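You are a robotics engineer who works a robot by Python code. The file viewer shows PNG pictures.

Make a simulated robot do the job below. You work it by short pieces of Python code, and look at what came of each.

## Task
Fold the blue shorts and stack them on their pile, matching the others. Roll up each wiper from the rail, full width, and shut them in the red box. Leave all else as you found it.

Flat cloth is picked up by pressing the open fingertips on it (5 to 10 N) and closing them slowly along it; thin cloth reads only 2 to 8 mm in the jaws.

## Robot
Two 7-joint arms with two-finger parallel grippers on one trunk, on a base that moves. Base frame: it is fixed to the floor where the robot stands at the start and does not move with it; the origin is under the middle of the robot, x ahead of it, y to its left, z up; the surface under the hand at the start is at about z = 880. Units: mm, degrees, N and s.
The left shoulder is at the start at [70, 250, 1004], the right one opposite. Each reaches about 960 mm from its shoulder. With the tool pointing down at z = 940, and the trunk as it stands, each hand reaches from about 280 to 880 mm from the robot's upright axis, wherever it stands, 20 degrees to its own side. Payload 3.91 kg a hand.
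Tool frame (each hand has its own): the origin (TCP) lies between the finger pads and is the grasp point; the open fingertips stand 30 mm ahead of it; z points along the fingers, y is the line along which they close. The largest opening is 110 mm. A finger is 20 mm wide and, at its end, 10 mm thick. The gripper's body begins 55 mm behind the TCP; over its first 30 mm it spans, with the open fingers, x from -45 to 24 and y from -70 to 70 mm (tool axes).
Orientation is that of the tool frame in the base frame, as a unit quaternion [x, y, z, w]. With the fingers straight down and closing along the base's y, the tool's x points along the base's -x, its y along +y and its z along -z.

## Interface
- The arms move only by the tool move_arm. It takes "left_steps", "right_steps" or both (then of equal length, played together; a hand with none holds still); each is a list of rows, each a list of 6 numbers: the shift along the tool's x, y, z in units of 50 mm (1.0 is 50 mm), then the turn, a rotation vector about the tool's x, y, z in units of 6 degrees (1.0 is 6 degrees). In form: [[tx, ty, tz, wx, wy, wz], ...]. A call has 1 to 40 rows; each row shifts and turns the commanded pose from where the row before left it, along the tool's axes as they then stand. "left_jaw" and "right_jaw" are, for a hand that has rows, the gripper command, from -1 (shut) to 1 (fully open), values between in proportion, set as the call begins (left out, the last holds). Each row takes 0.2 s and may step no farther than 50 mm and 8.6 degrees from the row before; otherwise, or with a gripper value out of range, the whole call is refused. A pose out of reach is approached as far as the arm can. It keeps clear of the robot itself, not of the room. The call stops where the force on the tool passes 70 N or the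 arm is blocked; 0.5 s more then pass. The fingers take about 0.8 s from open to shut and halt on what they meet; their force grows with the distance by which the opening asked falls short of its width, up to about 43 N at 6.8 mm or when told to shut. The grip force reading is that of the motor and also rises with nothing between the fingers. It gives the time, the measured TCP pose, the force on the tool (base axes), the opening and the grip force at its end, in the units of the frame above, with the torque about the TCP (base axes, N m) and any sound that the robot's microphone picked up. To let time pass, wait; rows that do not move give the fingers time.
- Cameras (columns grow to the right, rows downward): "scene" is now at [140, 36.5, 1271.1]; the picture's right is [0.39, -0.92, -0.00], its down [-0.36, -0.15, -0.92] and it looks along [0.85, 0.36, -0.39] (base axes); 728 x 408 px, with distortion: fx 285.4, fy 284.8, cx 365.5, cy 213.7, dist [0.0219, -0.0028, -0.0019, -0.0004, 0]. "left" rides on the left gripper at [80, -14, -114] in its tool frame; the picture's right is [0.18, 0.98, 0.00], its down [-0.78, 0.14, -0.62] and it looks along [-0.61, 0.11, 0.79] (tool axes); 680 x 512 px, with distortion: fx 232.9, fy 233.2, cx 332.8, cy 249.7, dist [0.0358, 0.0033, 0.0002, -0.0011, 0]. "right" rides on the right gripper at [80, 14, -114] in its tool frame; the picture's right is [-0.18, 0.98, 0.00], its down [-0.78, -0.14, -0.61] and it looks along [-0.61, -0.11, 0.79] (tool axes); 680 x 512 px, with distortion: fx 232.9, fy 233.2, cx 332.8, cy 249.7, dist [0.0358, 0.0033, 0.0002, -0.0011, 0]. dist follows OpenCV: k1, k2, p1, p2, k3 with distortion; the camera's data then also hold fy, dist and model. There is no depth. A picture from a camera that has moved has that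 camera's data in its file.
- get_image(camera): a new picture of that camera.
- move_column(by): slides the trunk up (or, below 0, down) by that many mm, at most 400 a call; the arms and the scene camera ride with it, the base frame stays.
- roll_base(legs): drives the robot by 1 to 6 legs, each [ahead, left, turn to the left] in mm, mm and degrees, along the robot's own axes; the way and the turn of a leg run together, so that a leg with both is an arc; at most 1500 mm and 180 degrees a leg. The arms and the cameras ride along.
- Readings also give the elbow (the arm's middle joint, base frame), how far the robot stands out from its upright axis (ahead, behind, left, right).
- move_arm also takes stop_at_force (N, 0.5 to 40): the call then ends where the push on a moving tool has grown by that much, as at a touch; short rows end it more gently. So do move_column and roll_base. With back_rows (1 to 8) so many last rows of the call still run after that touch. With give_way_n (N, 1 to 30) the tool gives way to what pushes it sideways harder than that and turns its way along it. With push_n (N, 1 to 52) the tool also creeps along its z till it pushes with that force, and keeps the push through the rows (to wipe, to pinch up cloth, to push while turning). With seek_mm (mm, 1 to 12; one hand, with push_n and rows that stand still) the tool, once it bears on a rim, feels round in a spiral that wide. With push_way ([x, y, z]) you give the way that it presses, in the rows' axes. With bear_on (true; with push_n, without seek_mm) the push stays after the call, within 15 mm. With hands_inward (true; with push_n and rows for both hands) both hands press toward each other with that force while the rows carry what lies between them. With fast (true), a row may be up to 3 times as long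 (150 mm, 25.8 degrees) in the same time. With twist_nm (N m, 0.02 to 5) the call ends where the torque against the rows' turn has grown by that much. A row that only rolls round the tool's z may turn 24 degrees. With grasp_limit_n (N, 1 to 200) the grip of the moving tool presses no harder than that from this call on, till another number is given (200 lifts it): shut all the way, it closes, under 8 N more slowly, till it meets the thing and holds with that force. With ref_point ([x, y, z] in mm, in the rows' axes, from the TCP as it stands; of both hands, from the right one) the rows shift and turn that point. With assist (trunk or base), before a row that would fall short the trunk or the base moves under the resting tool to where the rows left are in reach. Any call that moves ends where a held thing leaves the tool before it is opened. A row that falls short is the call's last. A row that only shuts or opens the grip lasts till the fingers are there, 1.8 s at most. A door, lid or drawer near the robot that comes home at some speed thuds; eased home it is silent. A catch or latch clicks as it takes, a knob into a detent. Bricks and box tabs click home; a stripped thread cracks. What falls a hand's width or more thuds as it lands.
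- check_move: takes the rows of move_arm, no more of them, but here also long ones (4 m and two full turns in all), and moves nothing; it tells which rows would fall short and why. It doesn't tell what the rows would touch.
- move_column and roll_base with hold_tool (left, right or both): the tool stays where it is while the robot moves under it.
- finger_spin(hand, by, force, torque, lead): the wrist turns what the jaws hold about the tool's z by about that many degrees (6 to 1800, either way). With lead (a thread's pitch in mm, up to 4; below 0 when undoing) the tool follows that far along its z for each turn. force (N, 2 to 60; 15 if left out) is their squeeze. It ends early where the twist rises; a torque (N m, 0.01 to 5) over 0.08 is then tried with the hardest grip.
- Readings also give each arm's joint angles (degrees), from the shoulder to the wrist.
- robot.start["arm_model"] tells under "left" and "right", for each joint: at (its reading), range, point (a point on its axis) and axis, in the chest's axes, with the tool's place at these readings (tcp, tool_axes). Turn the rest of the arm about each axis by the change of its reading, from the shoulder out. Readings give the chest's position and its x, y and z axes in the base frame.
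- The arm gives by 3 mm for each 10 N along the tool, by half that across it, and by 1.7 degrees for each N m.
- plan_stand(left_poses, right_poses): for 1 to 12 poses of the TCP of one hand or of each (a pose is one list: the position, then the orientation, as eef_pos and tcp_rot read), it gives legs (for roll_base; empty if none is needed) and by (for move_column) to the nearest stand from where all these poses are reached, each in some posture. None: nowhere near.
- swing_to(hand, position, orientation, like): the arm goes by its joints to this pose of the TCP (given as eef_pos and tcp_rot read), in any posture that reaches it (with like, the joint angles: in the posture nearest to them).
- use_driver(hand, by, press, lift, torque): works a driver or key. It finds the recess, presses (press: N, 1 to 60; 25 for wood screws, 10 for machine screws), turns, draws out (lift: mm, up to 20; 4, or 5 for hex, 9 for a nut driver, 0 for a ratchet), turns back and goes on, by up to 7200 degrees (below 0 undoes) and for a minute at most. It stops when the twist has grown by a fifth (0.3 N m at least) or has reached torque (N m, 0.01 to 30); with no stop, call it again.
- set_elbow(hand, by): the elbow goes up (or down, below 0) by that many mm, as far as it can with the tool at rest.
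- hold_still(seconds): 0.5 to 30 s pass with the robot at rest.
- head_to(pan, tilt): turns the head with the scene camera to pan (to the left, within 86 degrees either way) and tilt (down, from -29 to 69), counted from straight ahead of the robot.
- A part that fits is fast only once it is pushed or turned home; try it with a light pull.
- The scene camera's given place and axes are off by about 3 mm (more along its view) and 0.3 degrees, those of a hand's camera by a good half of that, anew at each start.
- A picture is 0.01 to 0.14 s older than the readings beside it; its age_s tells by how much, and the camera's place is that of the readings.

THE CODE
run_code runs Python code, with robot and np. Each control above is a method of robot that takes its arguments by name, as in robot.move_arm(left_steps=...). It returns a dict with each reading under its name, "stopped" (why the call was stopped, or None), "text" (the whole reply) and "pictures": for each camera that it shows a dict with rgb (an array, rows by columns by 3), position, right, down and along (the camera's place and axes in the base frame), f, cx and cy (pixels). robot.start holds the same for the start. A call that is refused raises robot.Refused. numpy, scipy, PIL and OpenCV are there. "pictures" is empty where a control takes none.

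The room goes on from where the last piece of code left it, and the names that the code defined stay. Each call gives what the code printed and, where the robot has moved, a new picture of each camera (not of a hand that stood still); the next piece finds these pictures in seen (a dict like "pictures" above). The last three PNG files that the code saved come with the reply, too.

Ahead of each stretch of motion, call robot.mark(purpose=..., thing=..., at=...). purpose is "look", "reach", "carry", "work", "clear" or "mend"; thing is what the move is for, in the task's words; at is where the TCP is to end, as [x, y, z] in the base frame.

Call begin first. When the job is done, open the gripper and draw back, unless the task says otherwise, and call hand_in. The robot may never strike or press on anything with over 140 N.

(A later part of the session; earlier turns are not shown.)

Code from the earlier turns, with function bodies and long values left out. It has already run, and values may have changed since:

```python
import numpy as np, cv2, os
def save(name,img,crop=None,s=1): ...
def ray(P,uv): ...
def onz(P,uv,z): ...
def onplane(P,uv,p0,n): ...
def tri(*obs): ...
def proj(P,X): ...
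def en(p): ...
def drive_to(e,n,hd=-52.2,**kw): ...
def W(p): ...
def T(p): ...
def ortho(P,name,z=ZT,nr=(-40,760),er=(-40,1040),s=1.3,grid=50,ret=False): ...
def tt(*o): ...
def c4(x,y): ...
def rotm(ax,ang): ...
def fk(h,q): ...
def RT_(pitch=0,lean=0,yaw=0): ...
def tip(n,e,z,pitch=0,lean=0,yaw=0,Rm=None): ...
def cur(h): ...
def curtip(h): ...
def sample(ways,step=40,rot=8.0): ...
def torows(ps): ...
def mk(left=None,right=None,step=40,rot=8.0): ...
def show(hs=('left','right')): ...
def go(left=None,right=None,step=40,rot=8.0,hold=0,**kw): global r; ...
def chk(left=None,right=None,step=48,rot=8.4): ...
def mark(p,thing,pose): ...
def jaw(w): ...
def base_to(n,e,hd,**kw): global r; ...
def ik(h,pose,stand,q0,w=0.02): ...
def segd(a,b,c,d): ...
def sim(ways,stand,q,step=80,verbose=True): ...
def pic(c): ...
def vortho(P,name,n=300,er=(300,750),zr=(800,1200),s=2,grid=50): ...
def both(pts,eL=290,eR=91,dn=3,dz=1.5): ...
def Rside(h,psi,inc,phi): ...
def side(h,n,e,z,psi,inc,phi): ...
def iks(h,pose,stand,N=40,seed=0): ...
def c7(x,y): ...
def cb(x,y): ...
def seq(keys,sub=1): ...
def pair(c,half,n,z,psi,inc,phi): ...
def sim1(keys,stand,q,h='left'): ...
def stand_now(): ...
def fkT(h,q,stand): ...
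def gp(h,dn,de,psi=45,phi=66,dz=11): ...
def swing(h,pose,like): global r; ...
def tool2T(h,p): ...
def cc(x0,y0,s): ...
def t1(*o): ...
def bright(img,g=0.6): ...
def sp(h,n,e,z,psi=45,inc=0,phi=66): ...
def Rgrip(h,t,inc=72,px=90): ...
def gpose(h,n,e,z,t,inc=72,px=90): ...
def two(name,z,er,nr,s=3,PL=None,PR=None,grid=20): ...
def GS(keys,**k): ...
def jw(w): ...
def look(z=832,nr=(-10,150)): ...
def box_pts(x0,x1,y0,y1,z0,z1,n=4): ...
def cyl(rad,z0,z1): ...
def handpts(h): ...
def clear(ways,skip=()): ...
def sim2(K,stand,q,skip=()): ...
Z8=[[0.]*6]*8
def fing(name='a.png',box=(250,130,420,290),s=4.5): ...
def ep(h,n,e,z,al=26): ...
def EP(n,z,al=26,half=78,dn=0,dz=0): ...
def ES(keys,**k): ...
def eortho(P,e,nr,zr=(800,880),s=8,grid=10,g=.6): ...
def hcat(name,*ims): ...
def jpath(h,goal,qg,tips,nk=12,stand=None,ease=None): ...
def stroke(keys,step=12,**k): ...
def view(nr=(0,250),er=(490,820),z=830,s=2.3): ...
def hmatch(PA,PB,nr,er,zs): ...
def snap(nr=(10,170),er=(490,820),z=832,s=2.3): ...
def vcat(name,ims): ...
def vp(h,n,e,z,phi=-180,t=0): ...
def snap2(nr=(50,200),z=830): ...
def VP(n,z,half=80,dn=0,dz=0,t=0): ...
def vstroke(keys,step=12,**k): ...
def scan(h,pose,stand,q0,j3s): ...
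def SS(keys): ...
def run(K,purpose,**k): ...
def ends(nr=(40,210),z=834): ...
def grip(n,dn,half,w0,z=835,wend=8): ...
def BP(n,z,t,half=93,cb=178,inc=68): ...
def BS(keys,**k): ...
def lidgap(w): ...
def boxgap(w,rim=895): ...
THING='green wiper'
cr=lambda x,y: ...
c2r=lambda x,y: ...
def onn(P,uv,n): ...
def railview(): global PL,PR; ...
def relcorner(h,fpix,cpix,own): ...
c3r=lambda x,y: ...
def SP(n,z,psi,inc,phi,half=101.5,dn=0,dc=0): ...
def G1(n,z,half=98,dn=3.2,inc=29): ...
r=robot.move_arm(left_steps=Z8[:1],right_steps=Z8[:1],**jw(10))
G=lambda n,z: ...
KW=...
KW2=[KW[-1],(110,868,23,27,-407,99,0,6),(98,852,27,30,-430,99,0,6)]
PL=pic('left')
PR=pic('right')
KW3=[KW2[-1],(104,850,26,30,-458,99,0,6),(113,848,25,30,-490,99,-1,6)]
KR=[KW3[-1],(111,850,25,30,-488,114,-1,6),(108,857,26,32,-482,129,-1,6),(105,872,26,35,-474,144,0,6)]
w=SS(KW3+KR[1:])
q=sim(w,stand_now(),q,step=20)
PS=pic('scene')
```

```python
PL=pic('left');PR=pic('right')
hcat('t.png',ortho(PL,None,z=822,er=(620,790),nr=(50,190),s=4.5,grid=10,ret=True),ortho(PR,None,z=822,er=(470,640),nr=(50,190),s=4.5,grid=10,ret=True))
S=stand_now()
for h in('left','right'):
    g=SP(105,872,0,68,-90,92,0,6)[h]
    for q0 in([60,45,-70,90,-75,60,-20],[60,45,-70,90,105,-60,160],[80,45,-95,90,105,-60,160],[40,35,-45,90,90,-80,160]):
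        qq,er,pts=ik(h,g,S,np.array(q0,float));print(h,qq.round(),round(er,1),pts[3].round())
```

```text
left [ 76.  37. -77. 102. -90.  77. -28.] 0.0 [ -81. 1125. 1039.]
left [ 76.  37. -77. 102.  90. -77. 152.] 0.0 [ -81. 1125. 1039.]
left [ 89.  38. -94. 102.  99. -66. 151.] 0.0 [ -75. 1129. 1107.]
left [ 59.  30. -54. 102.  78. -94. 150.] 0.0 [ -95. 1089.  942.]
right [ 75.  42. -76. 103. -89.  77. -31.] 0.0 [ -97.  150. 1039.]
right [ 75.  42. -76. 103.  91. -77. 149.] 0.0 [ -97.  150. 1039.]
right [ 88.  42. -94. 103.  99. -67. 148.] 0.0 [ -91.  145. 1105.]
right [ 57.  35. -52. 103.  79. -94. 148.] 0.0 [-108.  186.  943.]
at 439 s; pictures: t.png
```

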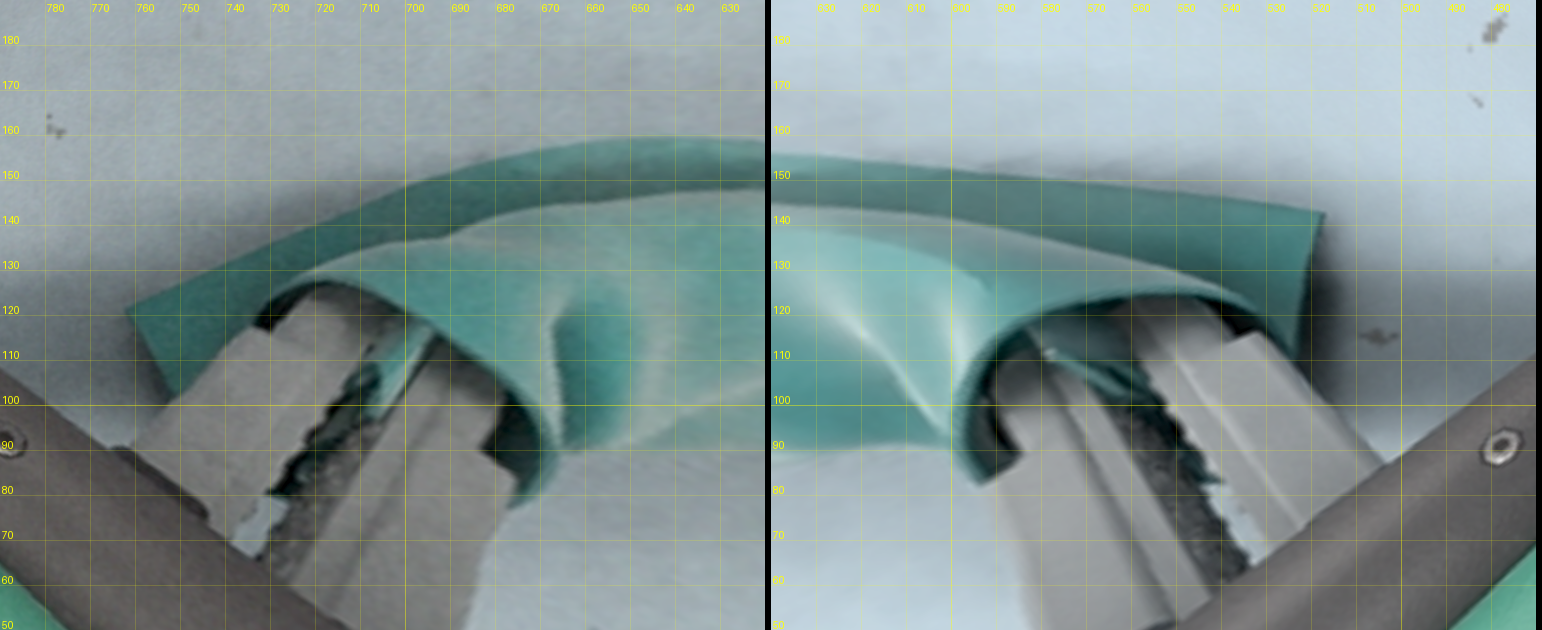

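```python
q={h:np.array(r[h+'_joint angles'],float) for h in('left','right')};S=stand_now()
KR=[KW3[-1],(111,850,25,30,-488,114,-1,6),(108,857,26,32,-482,129,-1,6),(106,872,25,36,-474,144,0,6)]
KH=[KR[-1],(110,895,15,48,-462,128,0,6),(115,893,5,60,-454,106,0,6),(118,875,0,68,-450,94,0,6)]
for K in (KR,KH[:2],KH[1:3],KH[2:]): q=sim(SS(K),S,q,step=15)
w=SS(KR+KH[1:]);clear(w,skip=('green',));chk(**{h:v[1:] for h,v in w.items()})
SB=(-322,265,0,S[3])
for k in[(330,955,-5),(400,960,-10),(436,890,-12),(425,837,-5)]:
    p=BP(*k,inc=76,cb=180,half=90)
    for h in p:
        qq,er,pts=ik(h,p[h],SB,np.array([76,37,-77,102,90,-77,152.]));print(k,h,qq.round(),round(er,1),pts[3].round())
```

```text
err 0.0 clear 205 ('left', array([  21,    3,    3,  115,   53, -102,  163]), array([-240.,  924.,  749.])) ('right', array([ 104,   59, -127,  114,  125,  -14,  161]), array([-181.,   67., 1158.]))
err 0.0 clear 235 ('left', array([  32,    8,   -6,  109,   55, -112,  154]), array([-177.,  952.,  788.])) ('right', array([ 109,   52, -124,  110,  123,  -32,  152]), array([-150.,   96., 1190.]))
err 0.0 clear 162 ('left', array([  41,   12,  -19,  103,   58, -115,  145]), array([-132.,  975.,  829.])) ('right', array([ 110,   42, -123,  104,  122,  -44,  142]), array([-109.,  143., 1212.]))
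err 0.0 clear 113 ('left', array([  45,   13,  -28,   99,   57, -115,  140]), array([-114.,  984.,  850.])) ('right', array([ 110,   36, -124,  101,  119,  -49,  139]), array([ -84.,  180., 1221.]))
{'table': (15, 'left', 0, 15), 'pile': (15, 'right', 2, 15), 'hands': 157}
every row is in reach
(330, 955, -5) left [ 87.  21. -78.  84.  89. -86. 152.] 0.0 [ 125.  637. 1102.]
(330, 955, -5) right [ 85.  40. -75.  91.  92. -88. 140.] 0.0 [  63. -228. 1094.]
(400, 960, -10) left [ 89.  16. -79.  71.  86. -82. 143.] 0.0 [ 134.  608. 1110.]
(400, 960, -10) right [ 87.  35. -76.  79.  89. -84. 132.] 0.0 [  84. -197. 1100.]
(436, 890, -12) left [ 84.  14. -81.  64.  82. -75. 138.] 0.0 [ 136.  590. 1077.]
(436, 890, -12) right [ 82.  32. -79.  72.  85. -77. 127.] 0.0 [  92. -180. 1071.]
(425, 837, -5) left [ 80.  12. -82.  58.  85. -77. 135.] 0.0 [ 135.  575. 1051.]
(425, 837, -5) right [ 79.  30. -79.  67.  88. -79. 125.] 0.0 [  96. -166. 1048.]
at 439 s; pictures: scene
```

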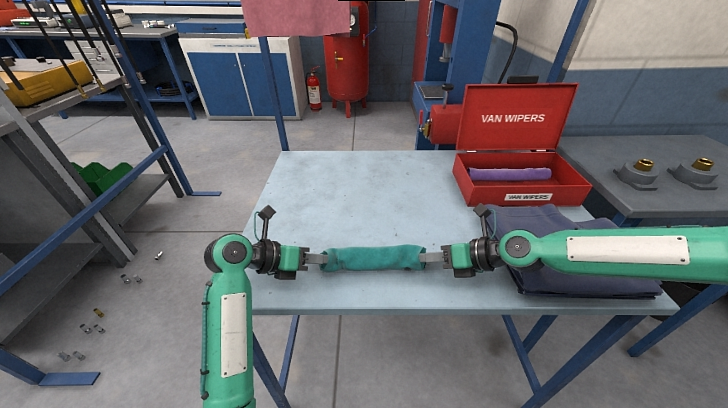

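```python
mark('clear',THING,SP(*KR[-1])['left'])
r=robot.move_arm(left_steps=Z8[:1],right_steps=Z8[:1],**jw(13));print(r['left_grip_width'],r['right_grip_width'])
run(KR,'clear',step=15,rot=7);show()
PS=pic('scene');save('b.png',bright(PS['rgb']),(260,180,480,340),5);fing(box=(200,60,460,300),s=3)
```

```text
13.0 12.7
left tip [106.2 777.1 871.8] z [ 34. -73. -59.] y [-73. -60.  33.] F [1.1 1.3 1.5] w 13.0 g 0.1 elb [-241.  930.  747.] q [  21    4    3  116   53 -102  164]
right tip [106.8 489.1 872.1] z [ 34.  73. -59.] y [ 73. -60. -33.] F [-0.9  0.8 -0.7] w 12.7 g 0.0 elb [-182.   71. 1169.] q [ 108   58 -130  115  128  -13  159]
base [-469.9  649.4 1112.3] 0.2 t 441.8
  > left joints allow a turn about the tool's z of: [350.0, -10.0]
  > right joints allow a turn about the tool's z of: [40.0, -350.0]
at 442 s; pictures: scene, right, left, b.png, a.png
```

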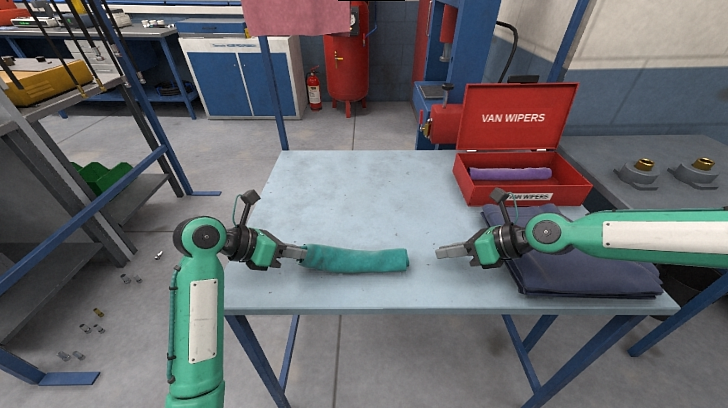

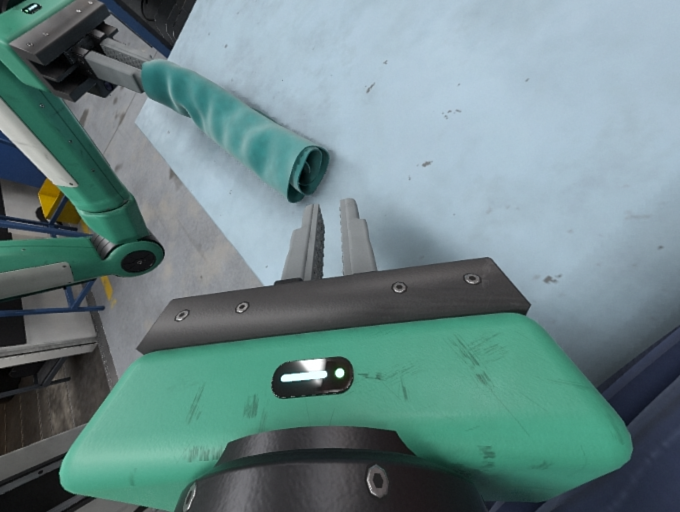

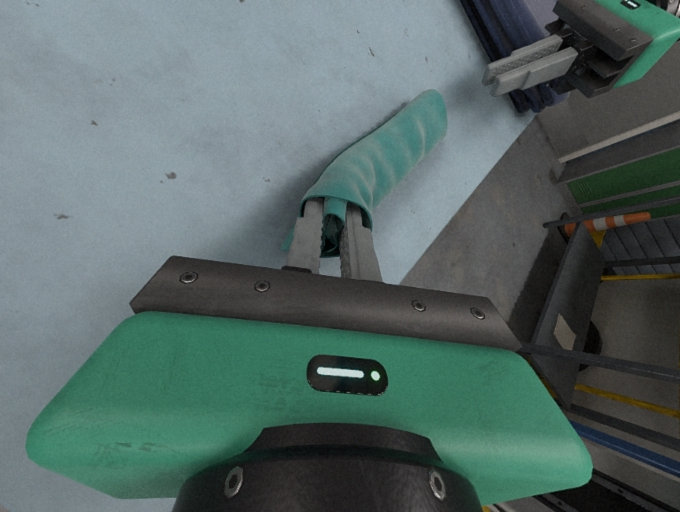

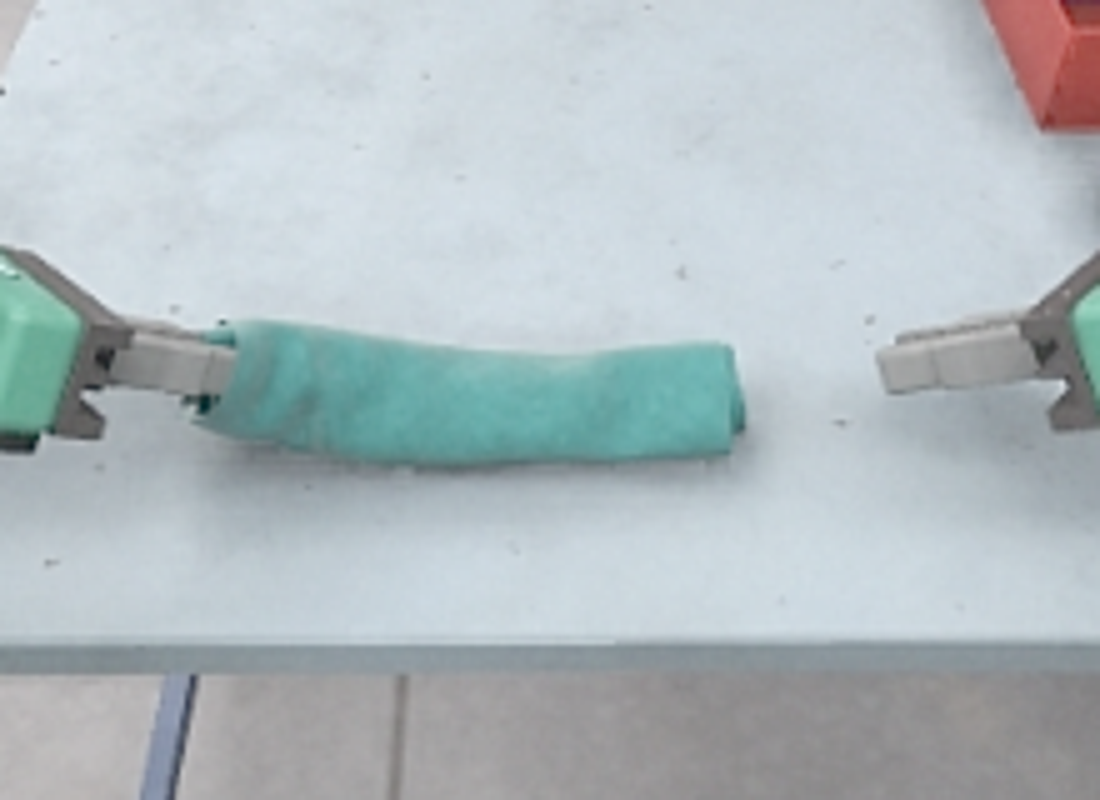

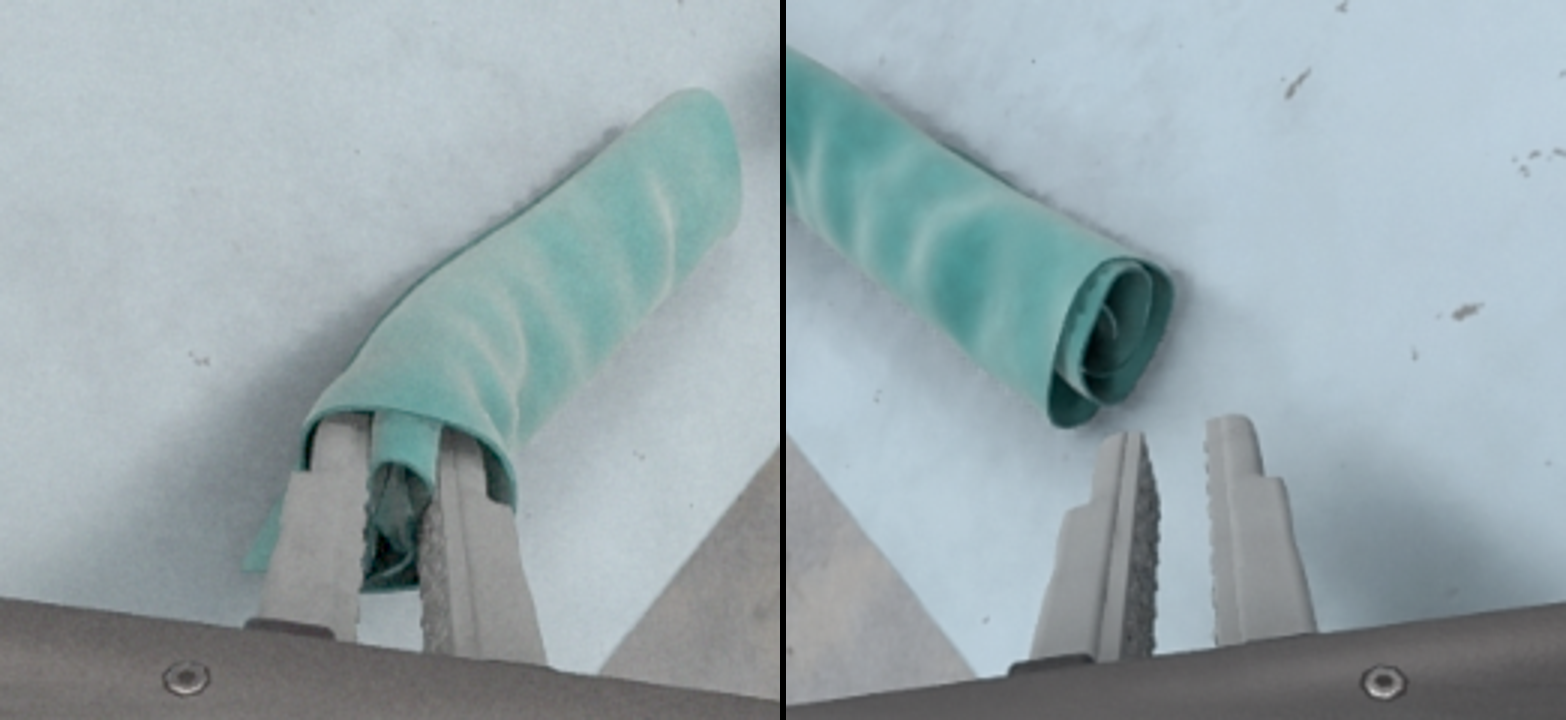

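```python
PS=pic('scene');PR=pic('right');PL=pic('left')
hcat('t.png',ortho(PS,None,z=838,er=(520,830),nr=(40,190),s=3,grid=20,ret=True),ortho(PR,None,z=838,er=(520,680),nr=(40,190),s=3,grid=20,ret=True),ortho(PL,None,z=838,er=(520,680),nr=(40,190),s=3,grid=20,ret=True))
eortho(PR,560,(60,170),(805,880)).save('u.png')
```

```text
at 442 s; pictures: t.png, u.png
```

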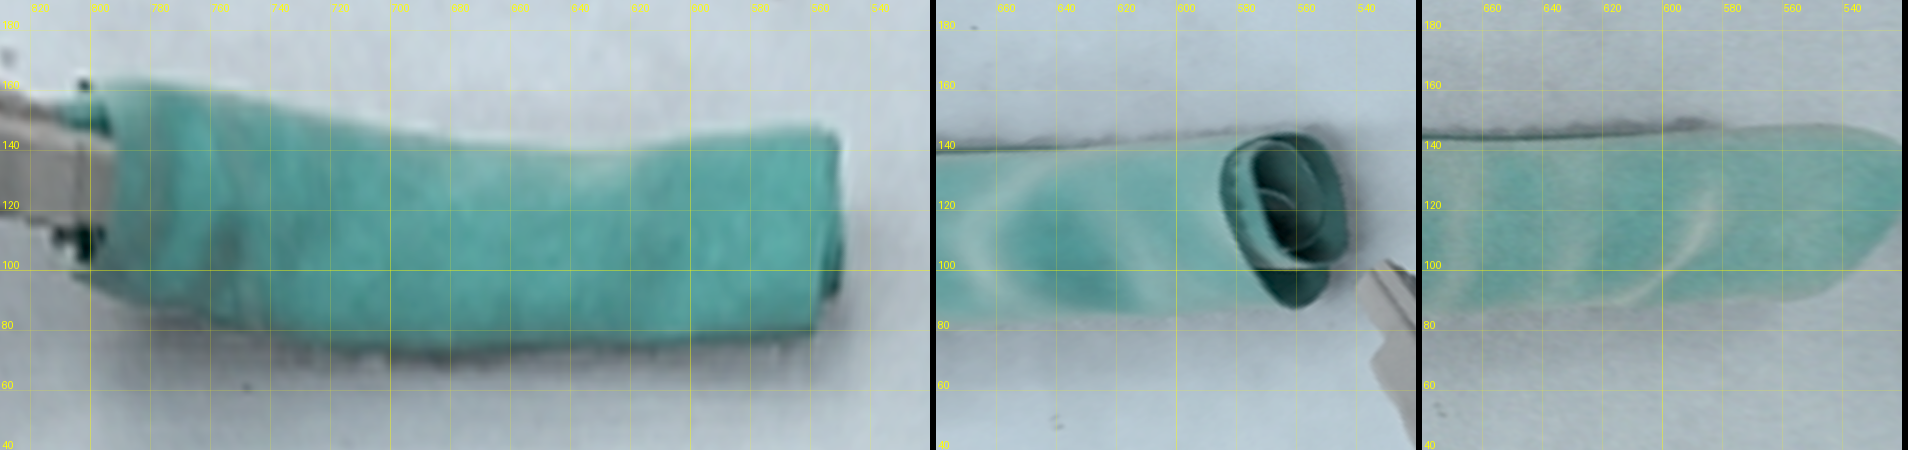

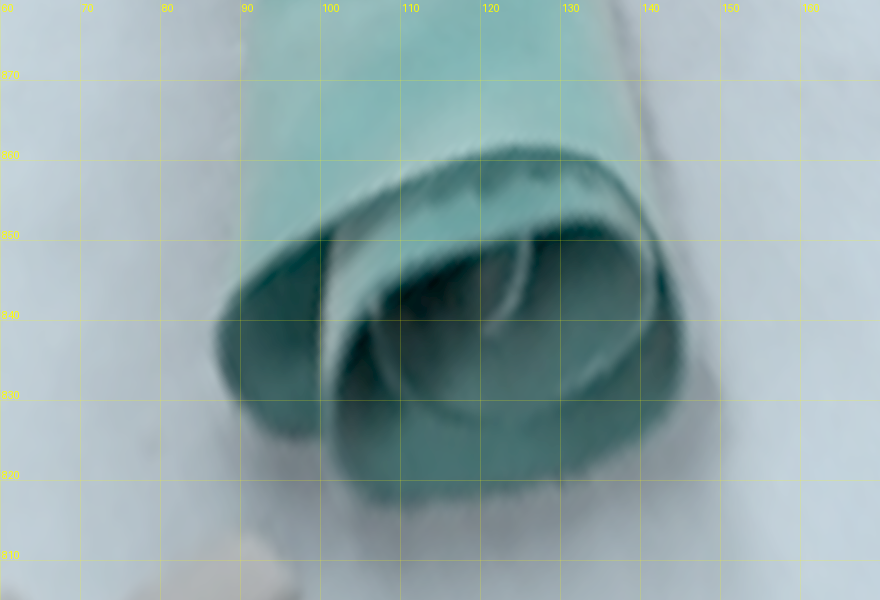

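```python
wr=[sp('right',110,520,897,15,48,-462),sp('right',114,568,895,5,60,-454),sp('right',114.5,590,872,0,68,-450),sp('right',114.5,595,828,0,68,-450)]
q={'right':np.array(r['right_joint angles'],float)};sim({'right':[cur('right')]+wr},stand_now(),q,step=15);clear({'right':[cur('right')]+wr,'left':[cur('left')]*5},skip=('green',));chk(right=wr)
mark('reach',THING,wr[-1])
go(right=wr[:3],step=30,rot=8.3,right_jaw=jaw(78))
go(right=wr[3:],step=14);print(r['right_ft_force'])
go(right=[sp('right',114.5,595,829.5,0,68,-450)],hold=3,right_jaw=jaw(9));show()
PS=pic('scene');save('b.png',bright(PS['rgb']),(260,180,480,340),5)
```

```text
err 0.0 clear 1000000000 ('right', array([ 108,   27, -128,   98,  119,  -41,  143]), array([ -50.,  236., 1216.]))
{'table': (56, 'left', 14, 15), 'pile': (35, 'right', 0, 15), 'hands': 172}
every row is in reach
[0.1, 0.9, -0.7]
left tip [105.5 777.9 871.4] z [ 35. -73. -59.] y [-73. -60.  33.] F [0.7 0.9 1.7] w 13.0 g 0.1 elb [-242.  930.  748.] q [  21    4    3  116   53 -102  164]
right tip [114.3 594.6 831.2] z [  0.  38. -93.] y [100.   0.   0.] F [-0.7  0.6  0.4] w 9.7 g 11.1 elb [ -54.  233. 1218.] q [ 109   27 -127   99  119  -41  143]
base [-469.9  649.4 1113.4] 0.2 t 446.9
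  > left_mean force: [1.3, 0.08, 1.71]
  > right_mean force: [0.04, 0.85, -0.19]
  > right joints allow a turn about the tool's z of: [50.0, -320.0]
at 447 s; pictures: scene, right, b.png
```

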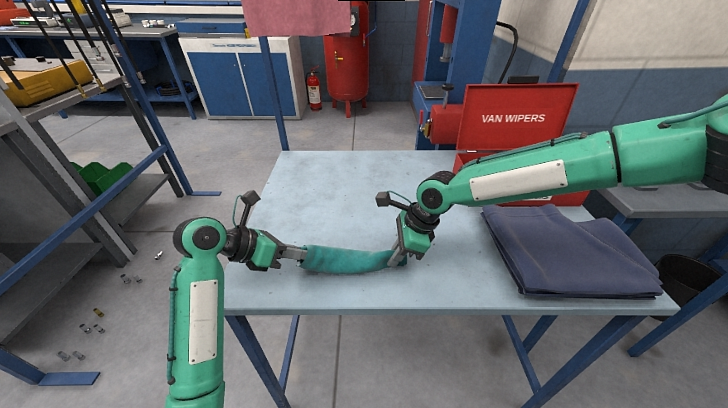

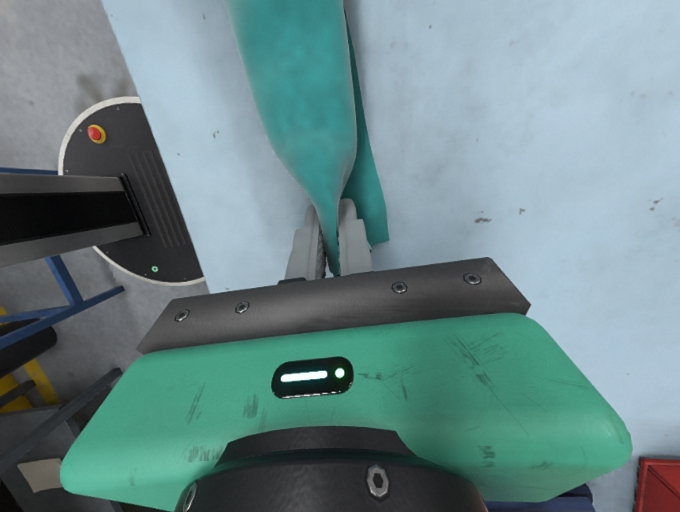

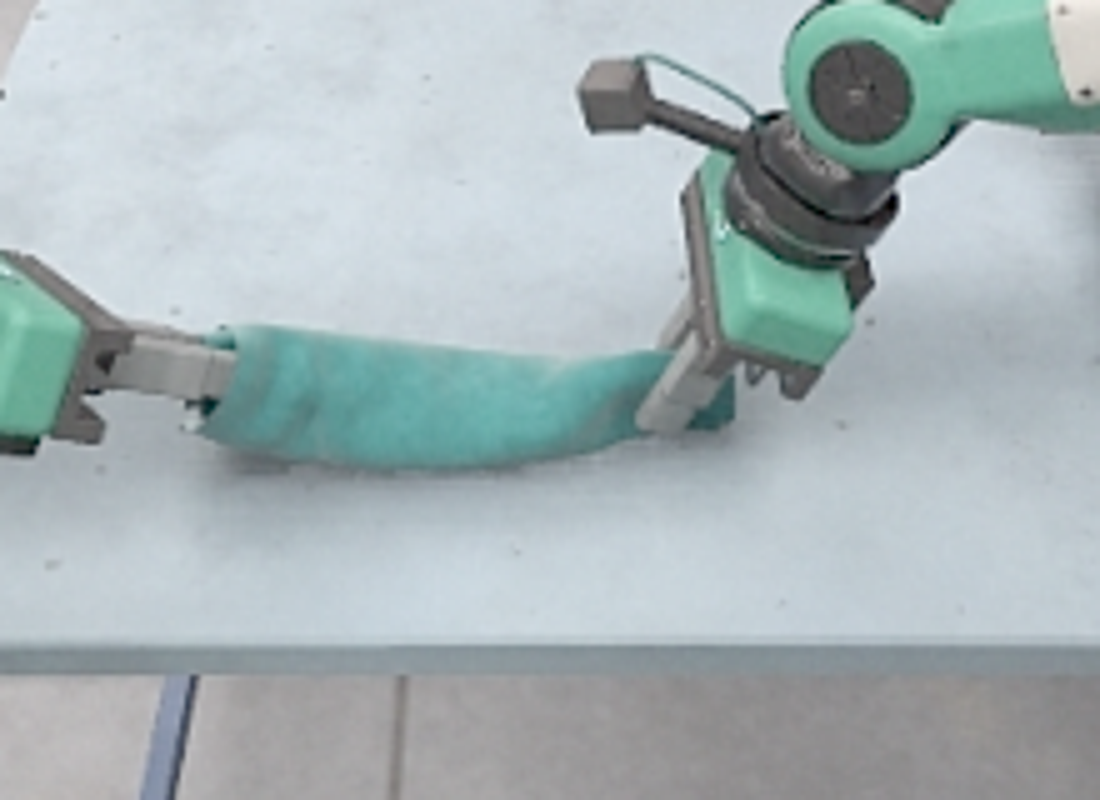

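```python
wl=[sp('left',108,789,858,24,34,-472),sp('left',107,812,858,24,34,-468),sp('left',108,836,874,22,38,-462)]
q={'left':np.array(r['left_joint angles'],float)};sim({'left':[cur('left')]+wl},stand_now(),q,step=15);clear({'left':[cur('left')]+wl},skip=('green',));chk(left=wl)
mark('clear',THING,wl[-1])
go(left=wl,step=12,rot=7);show()
PS=pic('scene');save('b.png',bright(PS['rgb']),(240,180,460,340),5);fing(box=(200,60,460,300),s=3)
```

```text
err 0.0 clear 1000000000 ('left', array([  23,   11,    6,  111,   61, -104,  149]), array([-232.,  983.,  762.]))
{'table': (39, 'left', 2, 7)}
every row is in reach
left tip [108.6 836.2 874.1] z [ 29. -73. -61.] y [-86. -49.  17.] F [0.6 1.2 1.7] w 13.0 g 0.0 elb [-234.  991.  762.] q [  23   13    6  112   63 -103  150]
right tip [114.2 594.6 830.8] z [  0.  38. -93.] y [100.   0.   0.] F [-0.9  0.8  0.7] w 10.0 g 5.7 elb [ -54.  233. 1218.] q [ 109   27 -127   99  119  -41  143]
base [-469.9  649.4 1113.3] 0.2 t 448.9
  > left joints allow a turn about the tool's z of: [330.0, -30.0]
at 449 s; pictures: scene, left, b.png, a.png
```

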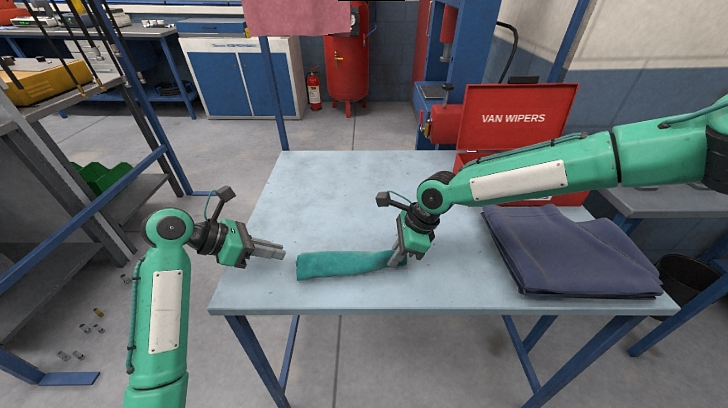

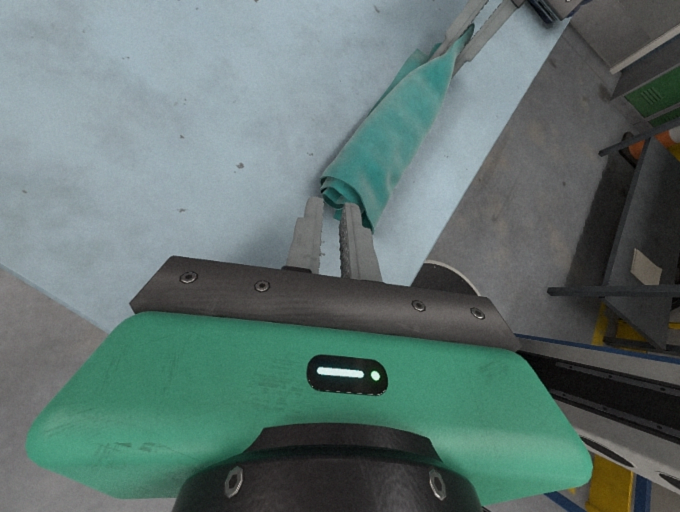

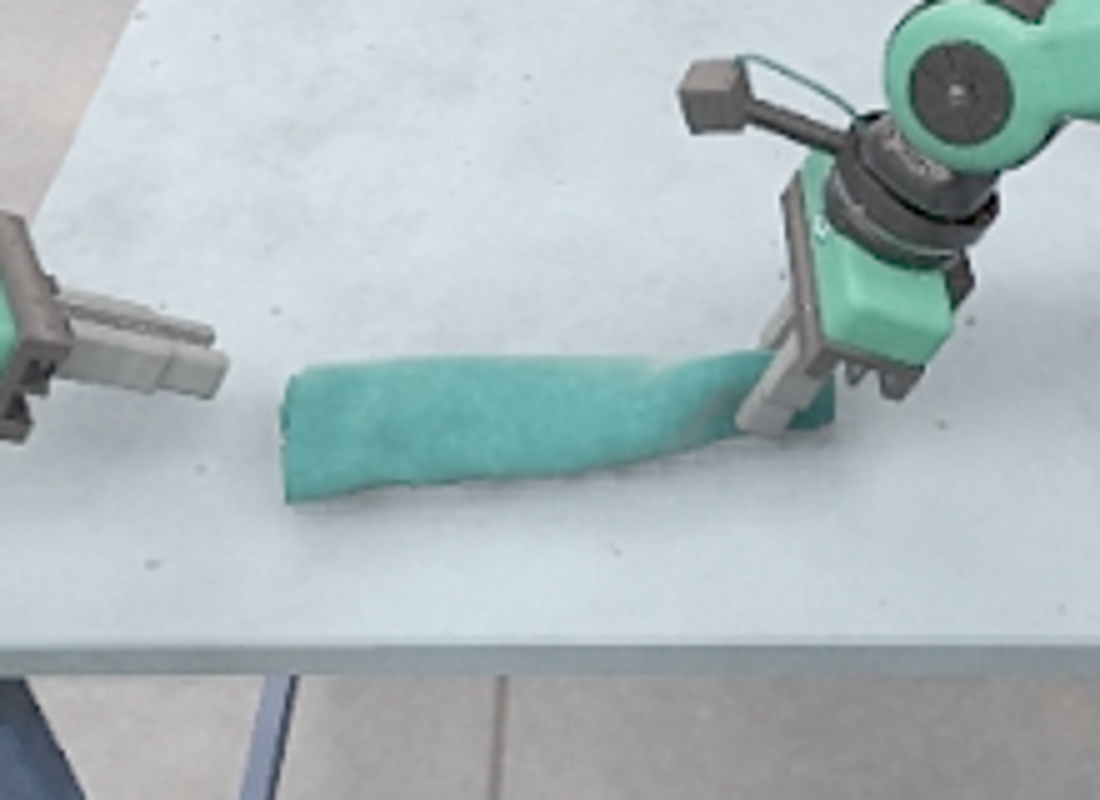

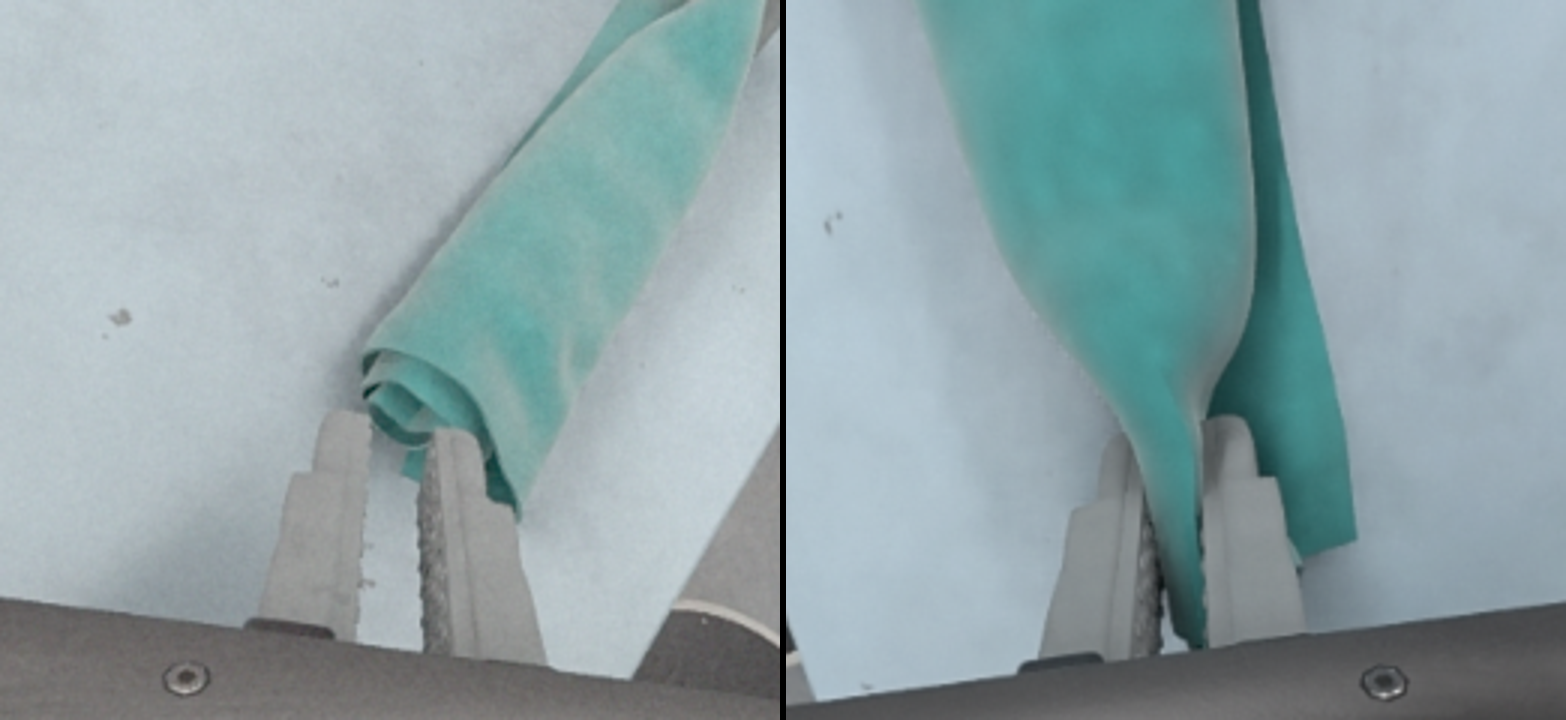

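```python
wl=[sp('left',107,822,897,13,50,-457),sp('left',104,795,895,4,62,-452),sp('left',102,777,874,0,68,-450)]
q={'left':np.array(r['left_joint angles'],float)};sim({'left':[cur('left')]+wl},stand_now(),q,step=15);clear({'left':[cur('left')]+wl,'right':[cur('right')]*4},skip=('green',));chk(left=wl)
mark('reach',THING,wl[-1])
go(left=wl,step=30,rot=8.3,left_jaw=jaw(84));show(('left',))
ez=T(r['left_elbow'])[2]
r=robot.set_elbow(hand='left',by=float(1080-ez));show()
PL=pic('left');ortho(PL,'t.png',z=836,er=(640,840),nr=(40,180),s=5,grid=10)
```

```text
err 0.0 clear 1000000000 ('left', array([  43,   20,  -26,  104,   63, -115,  139]), array([-132., 1033.,  850.]))
{'hands': 94}
every row is in reach
left tip [101.9 776.2 873.5] z [ -0. -37. -93.] y [-100.    1.   -0.] F [0.5 1.3 1.3] w 84.2 g 0.0 elb [-124. 1091.  897.] q [  50   30  -39  105   73 -104  145]
base [-469.9  649.4 1113.4] 0.2 t 451.1
  > left joints allow a turn about the tool's z of: [320.0, -30.0]
left tip [101.4 776.4 873.6] z [  0. -37. -93.] y [-100.    0.   -0.] F [0.7 1.2 1.7] w 84.2 g 0.1 elb [-105. 1167. 1079.] q [ 83  45 -86 105  96 -72 148]
right tip [114.2 594.7 830.8] z [ -0.  37. -93.] y [100.   0.   0.] F [-0.6  0.6  0.3] w 10.0 g 5.7 elb [ -54.  233. 1218.] q [ 109   27 -127   99  119  -41  143]
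base [-469.9  649.4 1113.3] 0.2 t 452.7
at 453 s; pictures: scene, left, t.png
```

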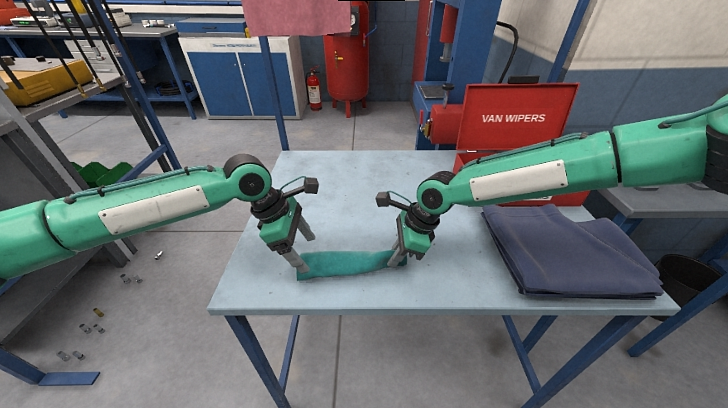

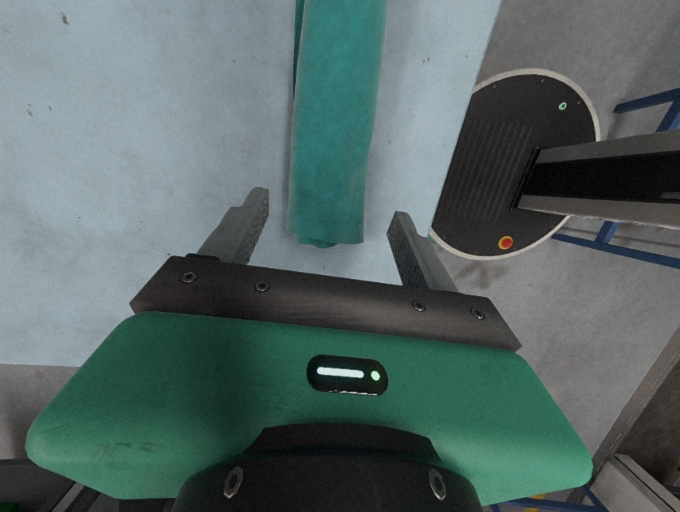

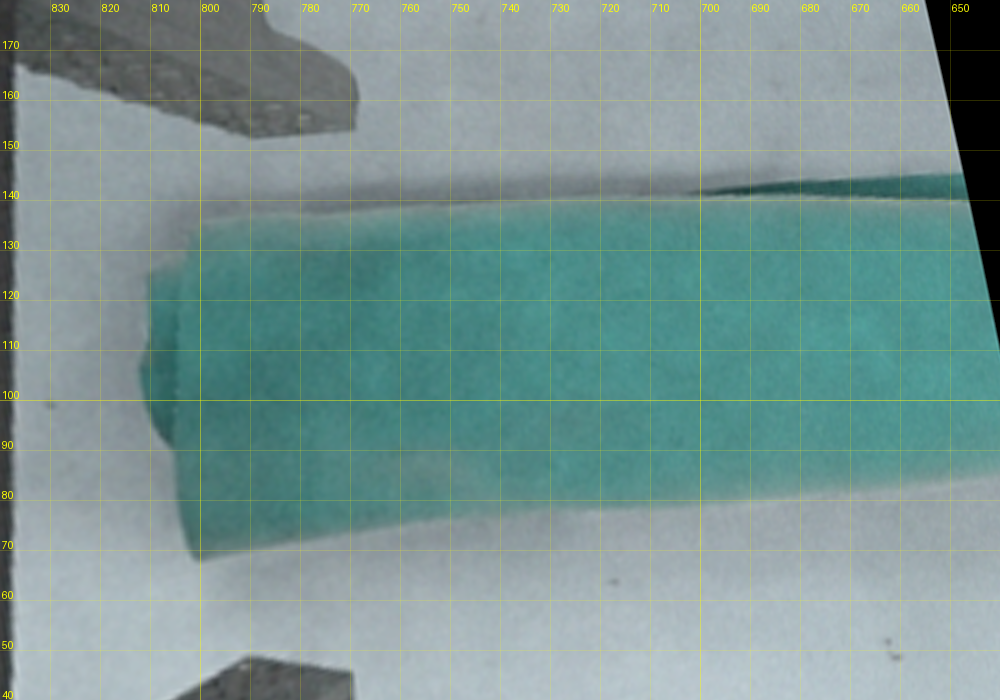

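```python
g=sp('left',107,773,828,0,68,-450);mark('reach',THING,g)
go(left=[g],step=14);print(r['left_ft_force'])
go(left=[sp('left',107,773,829.5,0,68,-450)],hold=3,left_jaw=jaw(9));show(('left',))
c=684
g=SP(125,940,0,70,-450,89,0,0);mark('carry',THING,g['left']);go(left=[g['left']],right=[g['right']],step=25);show()
PS=pic('scene');save('b.png',bright(PS['rgb']),(240,150,460,310),5);fing(box=(200,20,460,300),s=3)
```

```text
[1.3, 0.3, 1.6]
left tip [107.7 772.4 831.1] z [  1. -37. -93.] y [-100.   -1.   -0.] F [0.6 0.5 3.4] w 10.8 g 7.8 elb [-104. 1161. 1057.] q [ 79  44 -87 103  93 -69 147]
base [-469.9  649.4 1113.4] 0.2 t 455.0
  > left_mean force: [1.27, 0.09, 2.52]
  > right_mean force: [-0.02, 0.98, 0.42]
  > left joints allow a turn about the tool's z of: [310.0, -20.0]
left tip [125.5 773.1 939. ] z [ -0. -35. -94.] y [-100.    0.   -0.] F [0.6 1.2 1.3] w 10.3 g 5.0 elb [ -90. 1152. 1109.] q [ 89  42 -83 100 101 -79 148]
right tip [125.2 595.8 939.8] z [ -0.  34. -94.] y [100.   0.  -0.] F [-0.7  0.6 -1.2] w 10.0 g 5.6 elb [ -77.  230. 1271.] q [ 118   28 -122   98  126  -53  143]
base [-469.9  649.4 1113.1] 0.2 t 456.6
  > left joints allow a turn about the tool's z of: [320.0, -20.0]
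  > right joints allow a turn about the tool's z of: [50.0, -320.0]
at 457 s; pictures: scene, right, left, b.png, a.png
```

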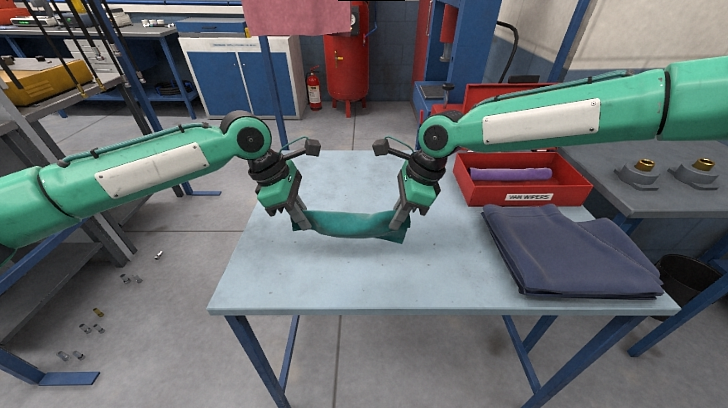

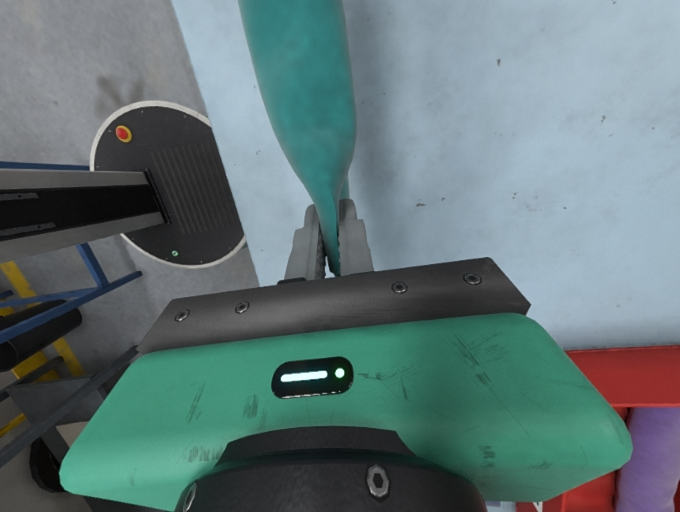

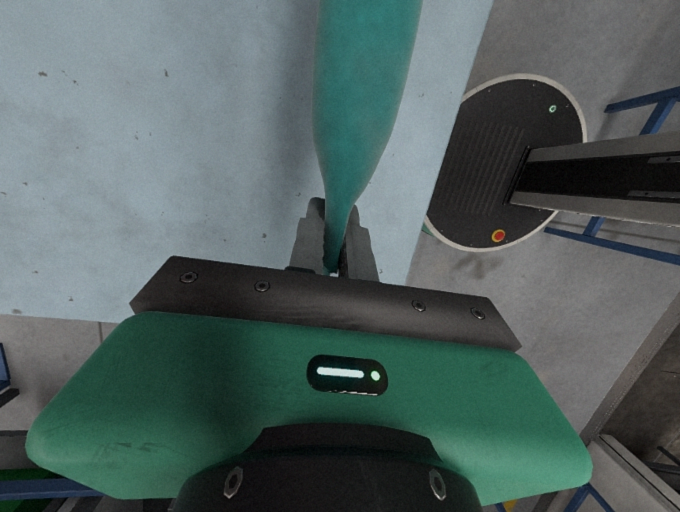

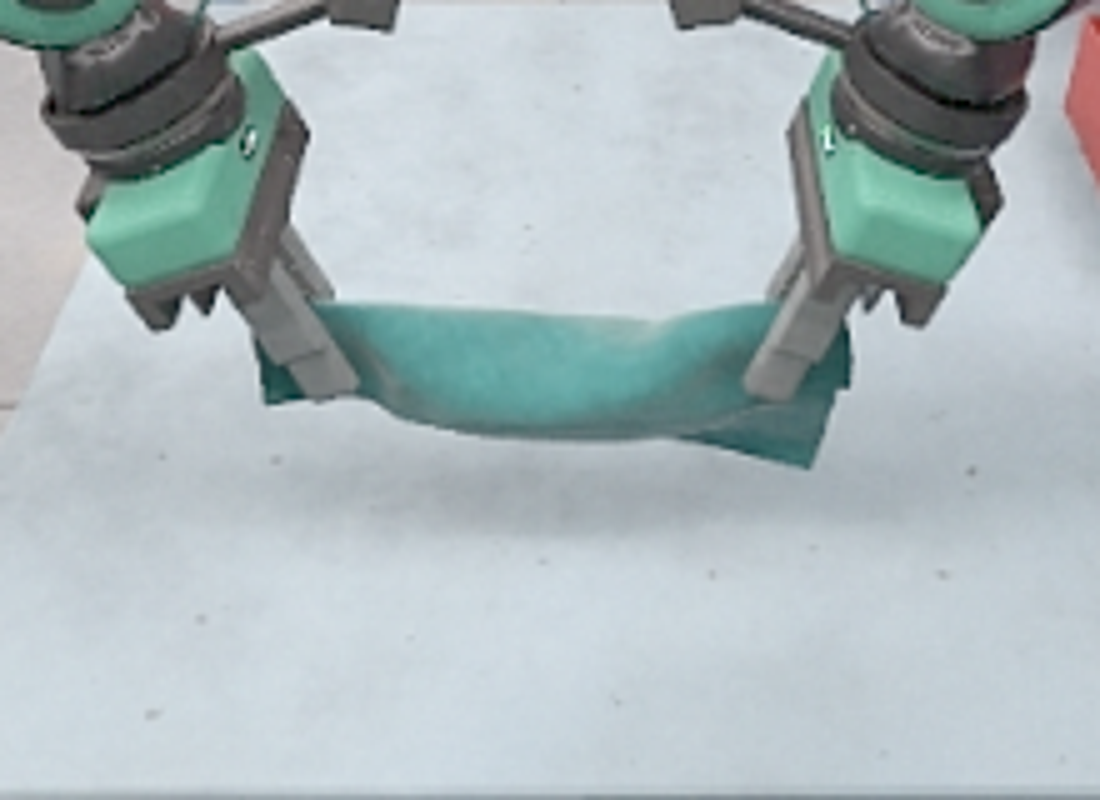

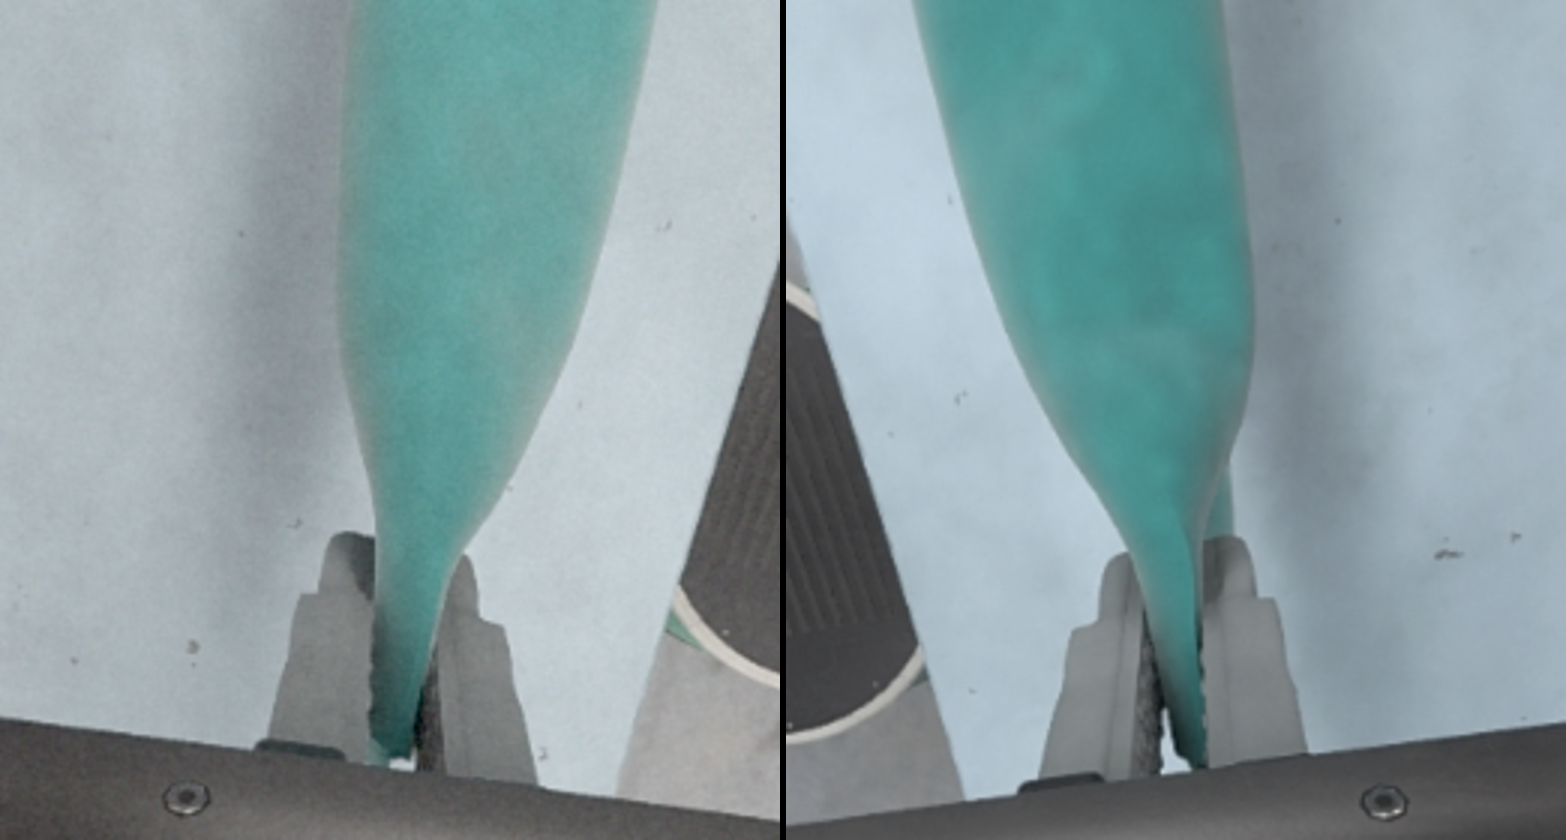

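```python
mark('carry',THING,BP(425,960,-8,inc=75,cb=180,half=89)['left'])
base_to(-328,265,0);show()
w=BS([(325,968,-3)],inc=72,cb=250,half=89);w2=BS([(405,965,-8)],inc=74,cb=181,half=89)
w={h:w[h]+w2[h] for h in w};w0={h:[cur(h)]+w[h] for h in w};print(lidgap(w0));clear(w0,skip=('lid','green'))
q={h:np.array(r[h+'_joint angles'],float) for h in('left','right')};q=sim(w0,stand_now(),q,step=30);chk(**w)
```

```text
leg [ 141.2 -384.6   -0.2]
left tip [266.1 379.4 938.7] z [ -0. -34. -94.] y [-100.    1.    0.] F [0.7 1.1 1.5] w 10.3 g 5.4 elb [  53.  760. 1109.] q [ 89  42 -83 100 100 -79 148]
right tip [265.3 201.7 938.8] z [  0.  34. -94.] y [100.  -0.  -0.] F [-0.6  0.7 -1.1] w 10.0 g 5.4 elb [  63. -162. 1271.] q [ 118   28 -122   98  126  -53  143]
base [-331.1  260.8 1112.9] -0.2 t 466.9
99
{'hands': 46}
err 0.0 clear 83 ('left', array([ 93,  17, -85,  68,  95, -79, 140]), array([ 129.,  604., 1135.])) ('right', array([ 113,   29, -122,   74,  125,  -62,  122]), array([  72., -169., 1245.]))
every row is in reach
at 467 s; pictures: scene, right, left
```

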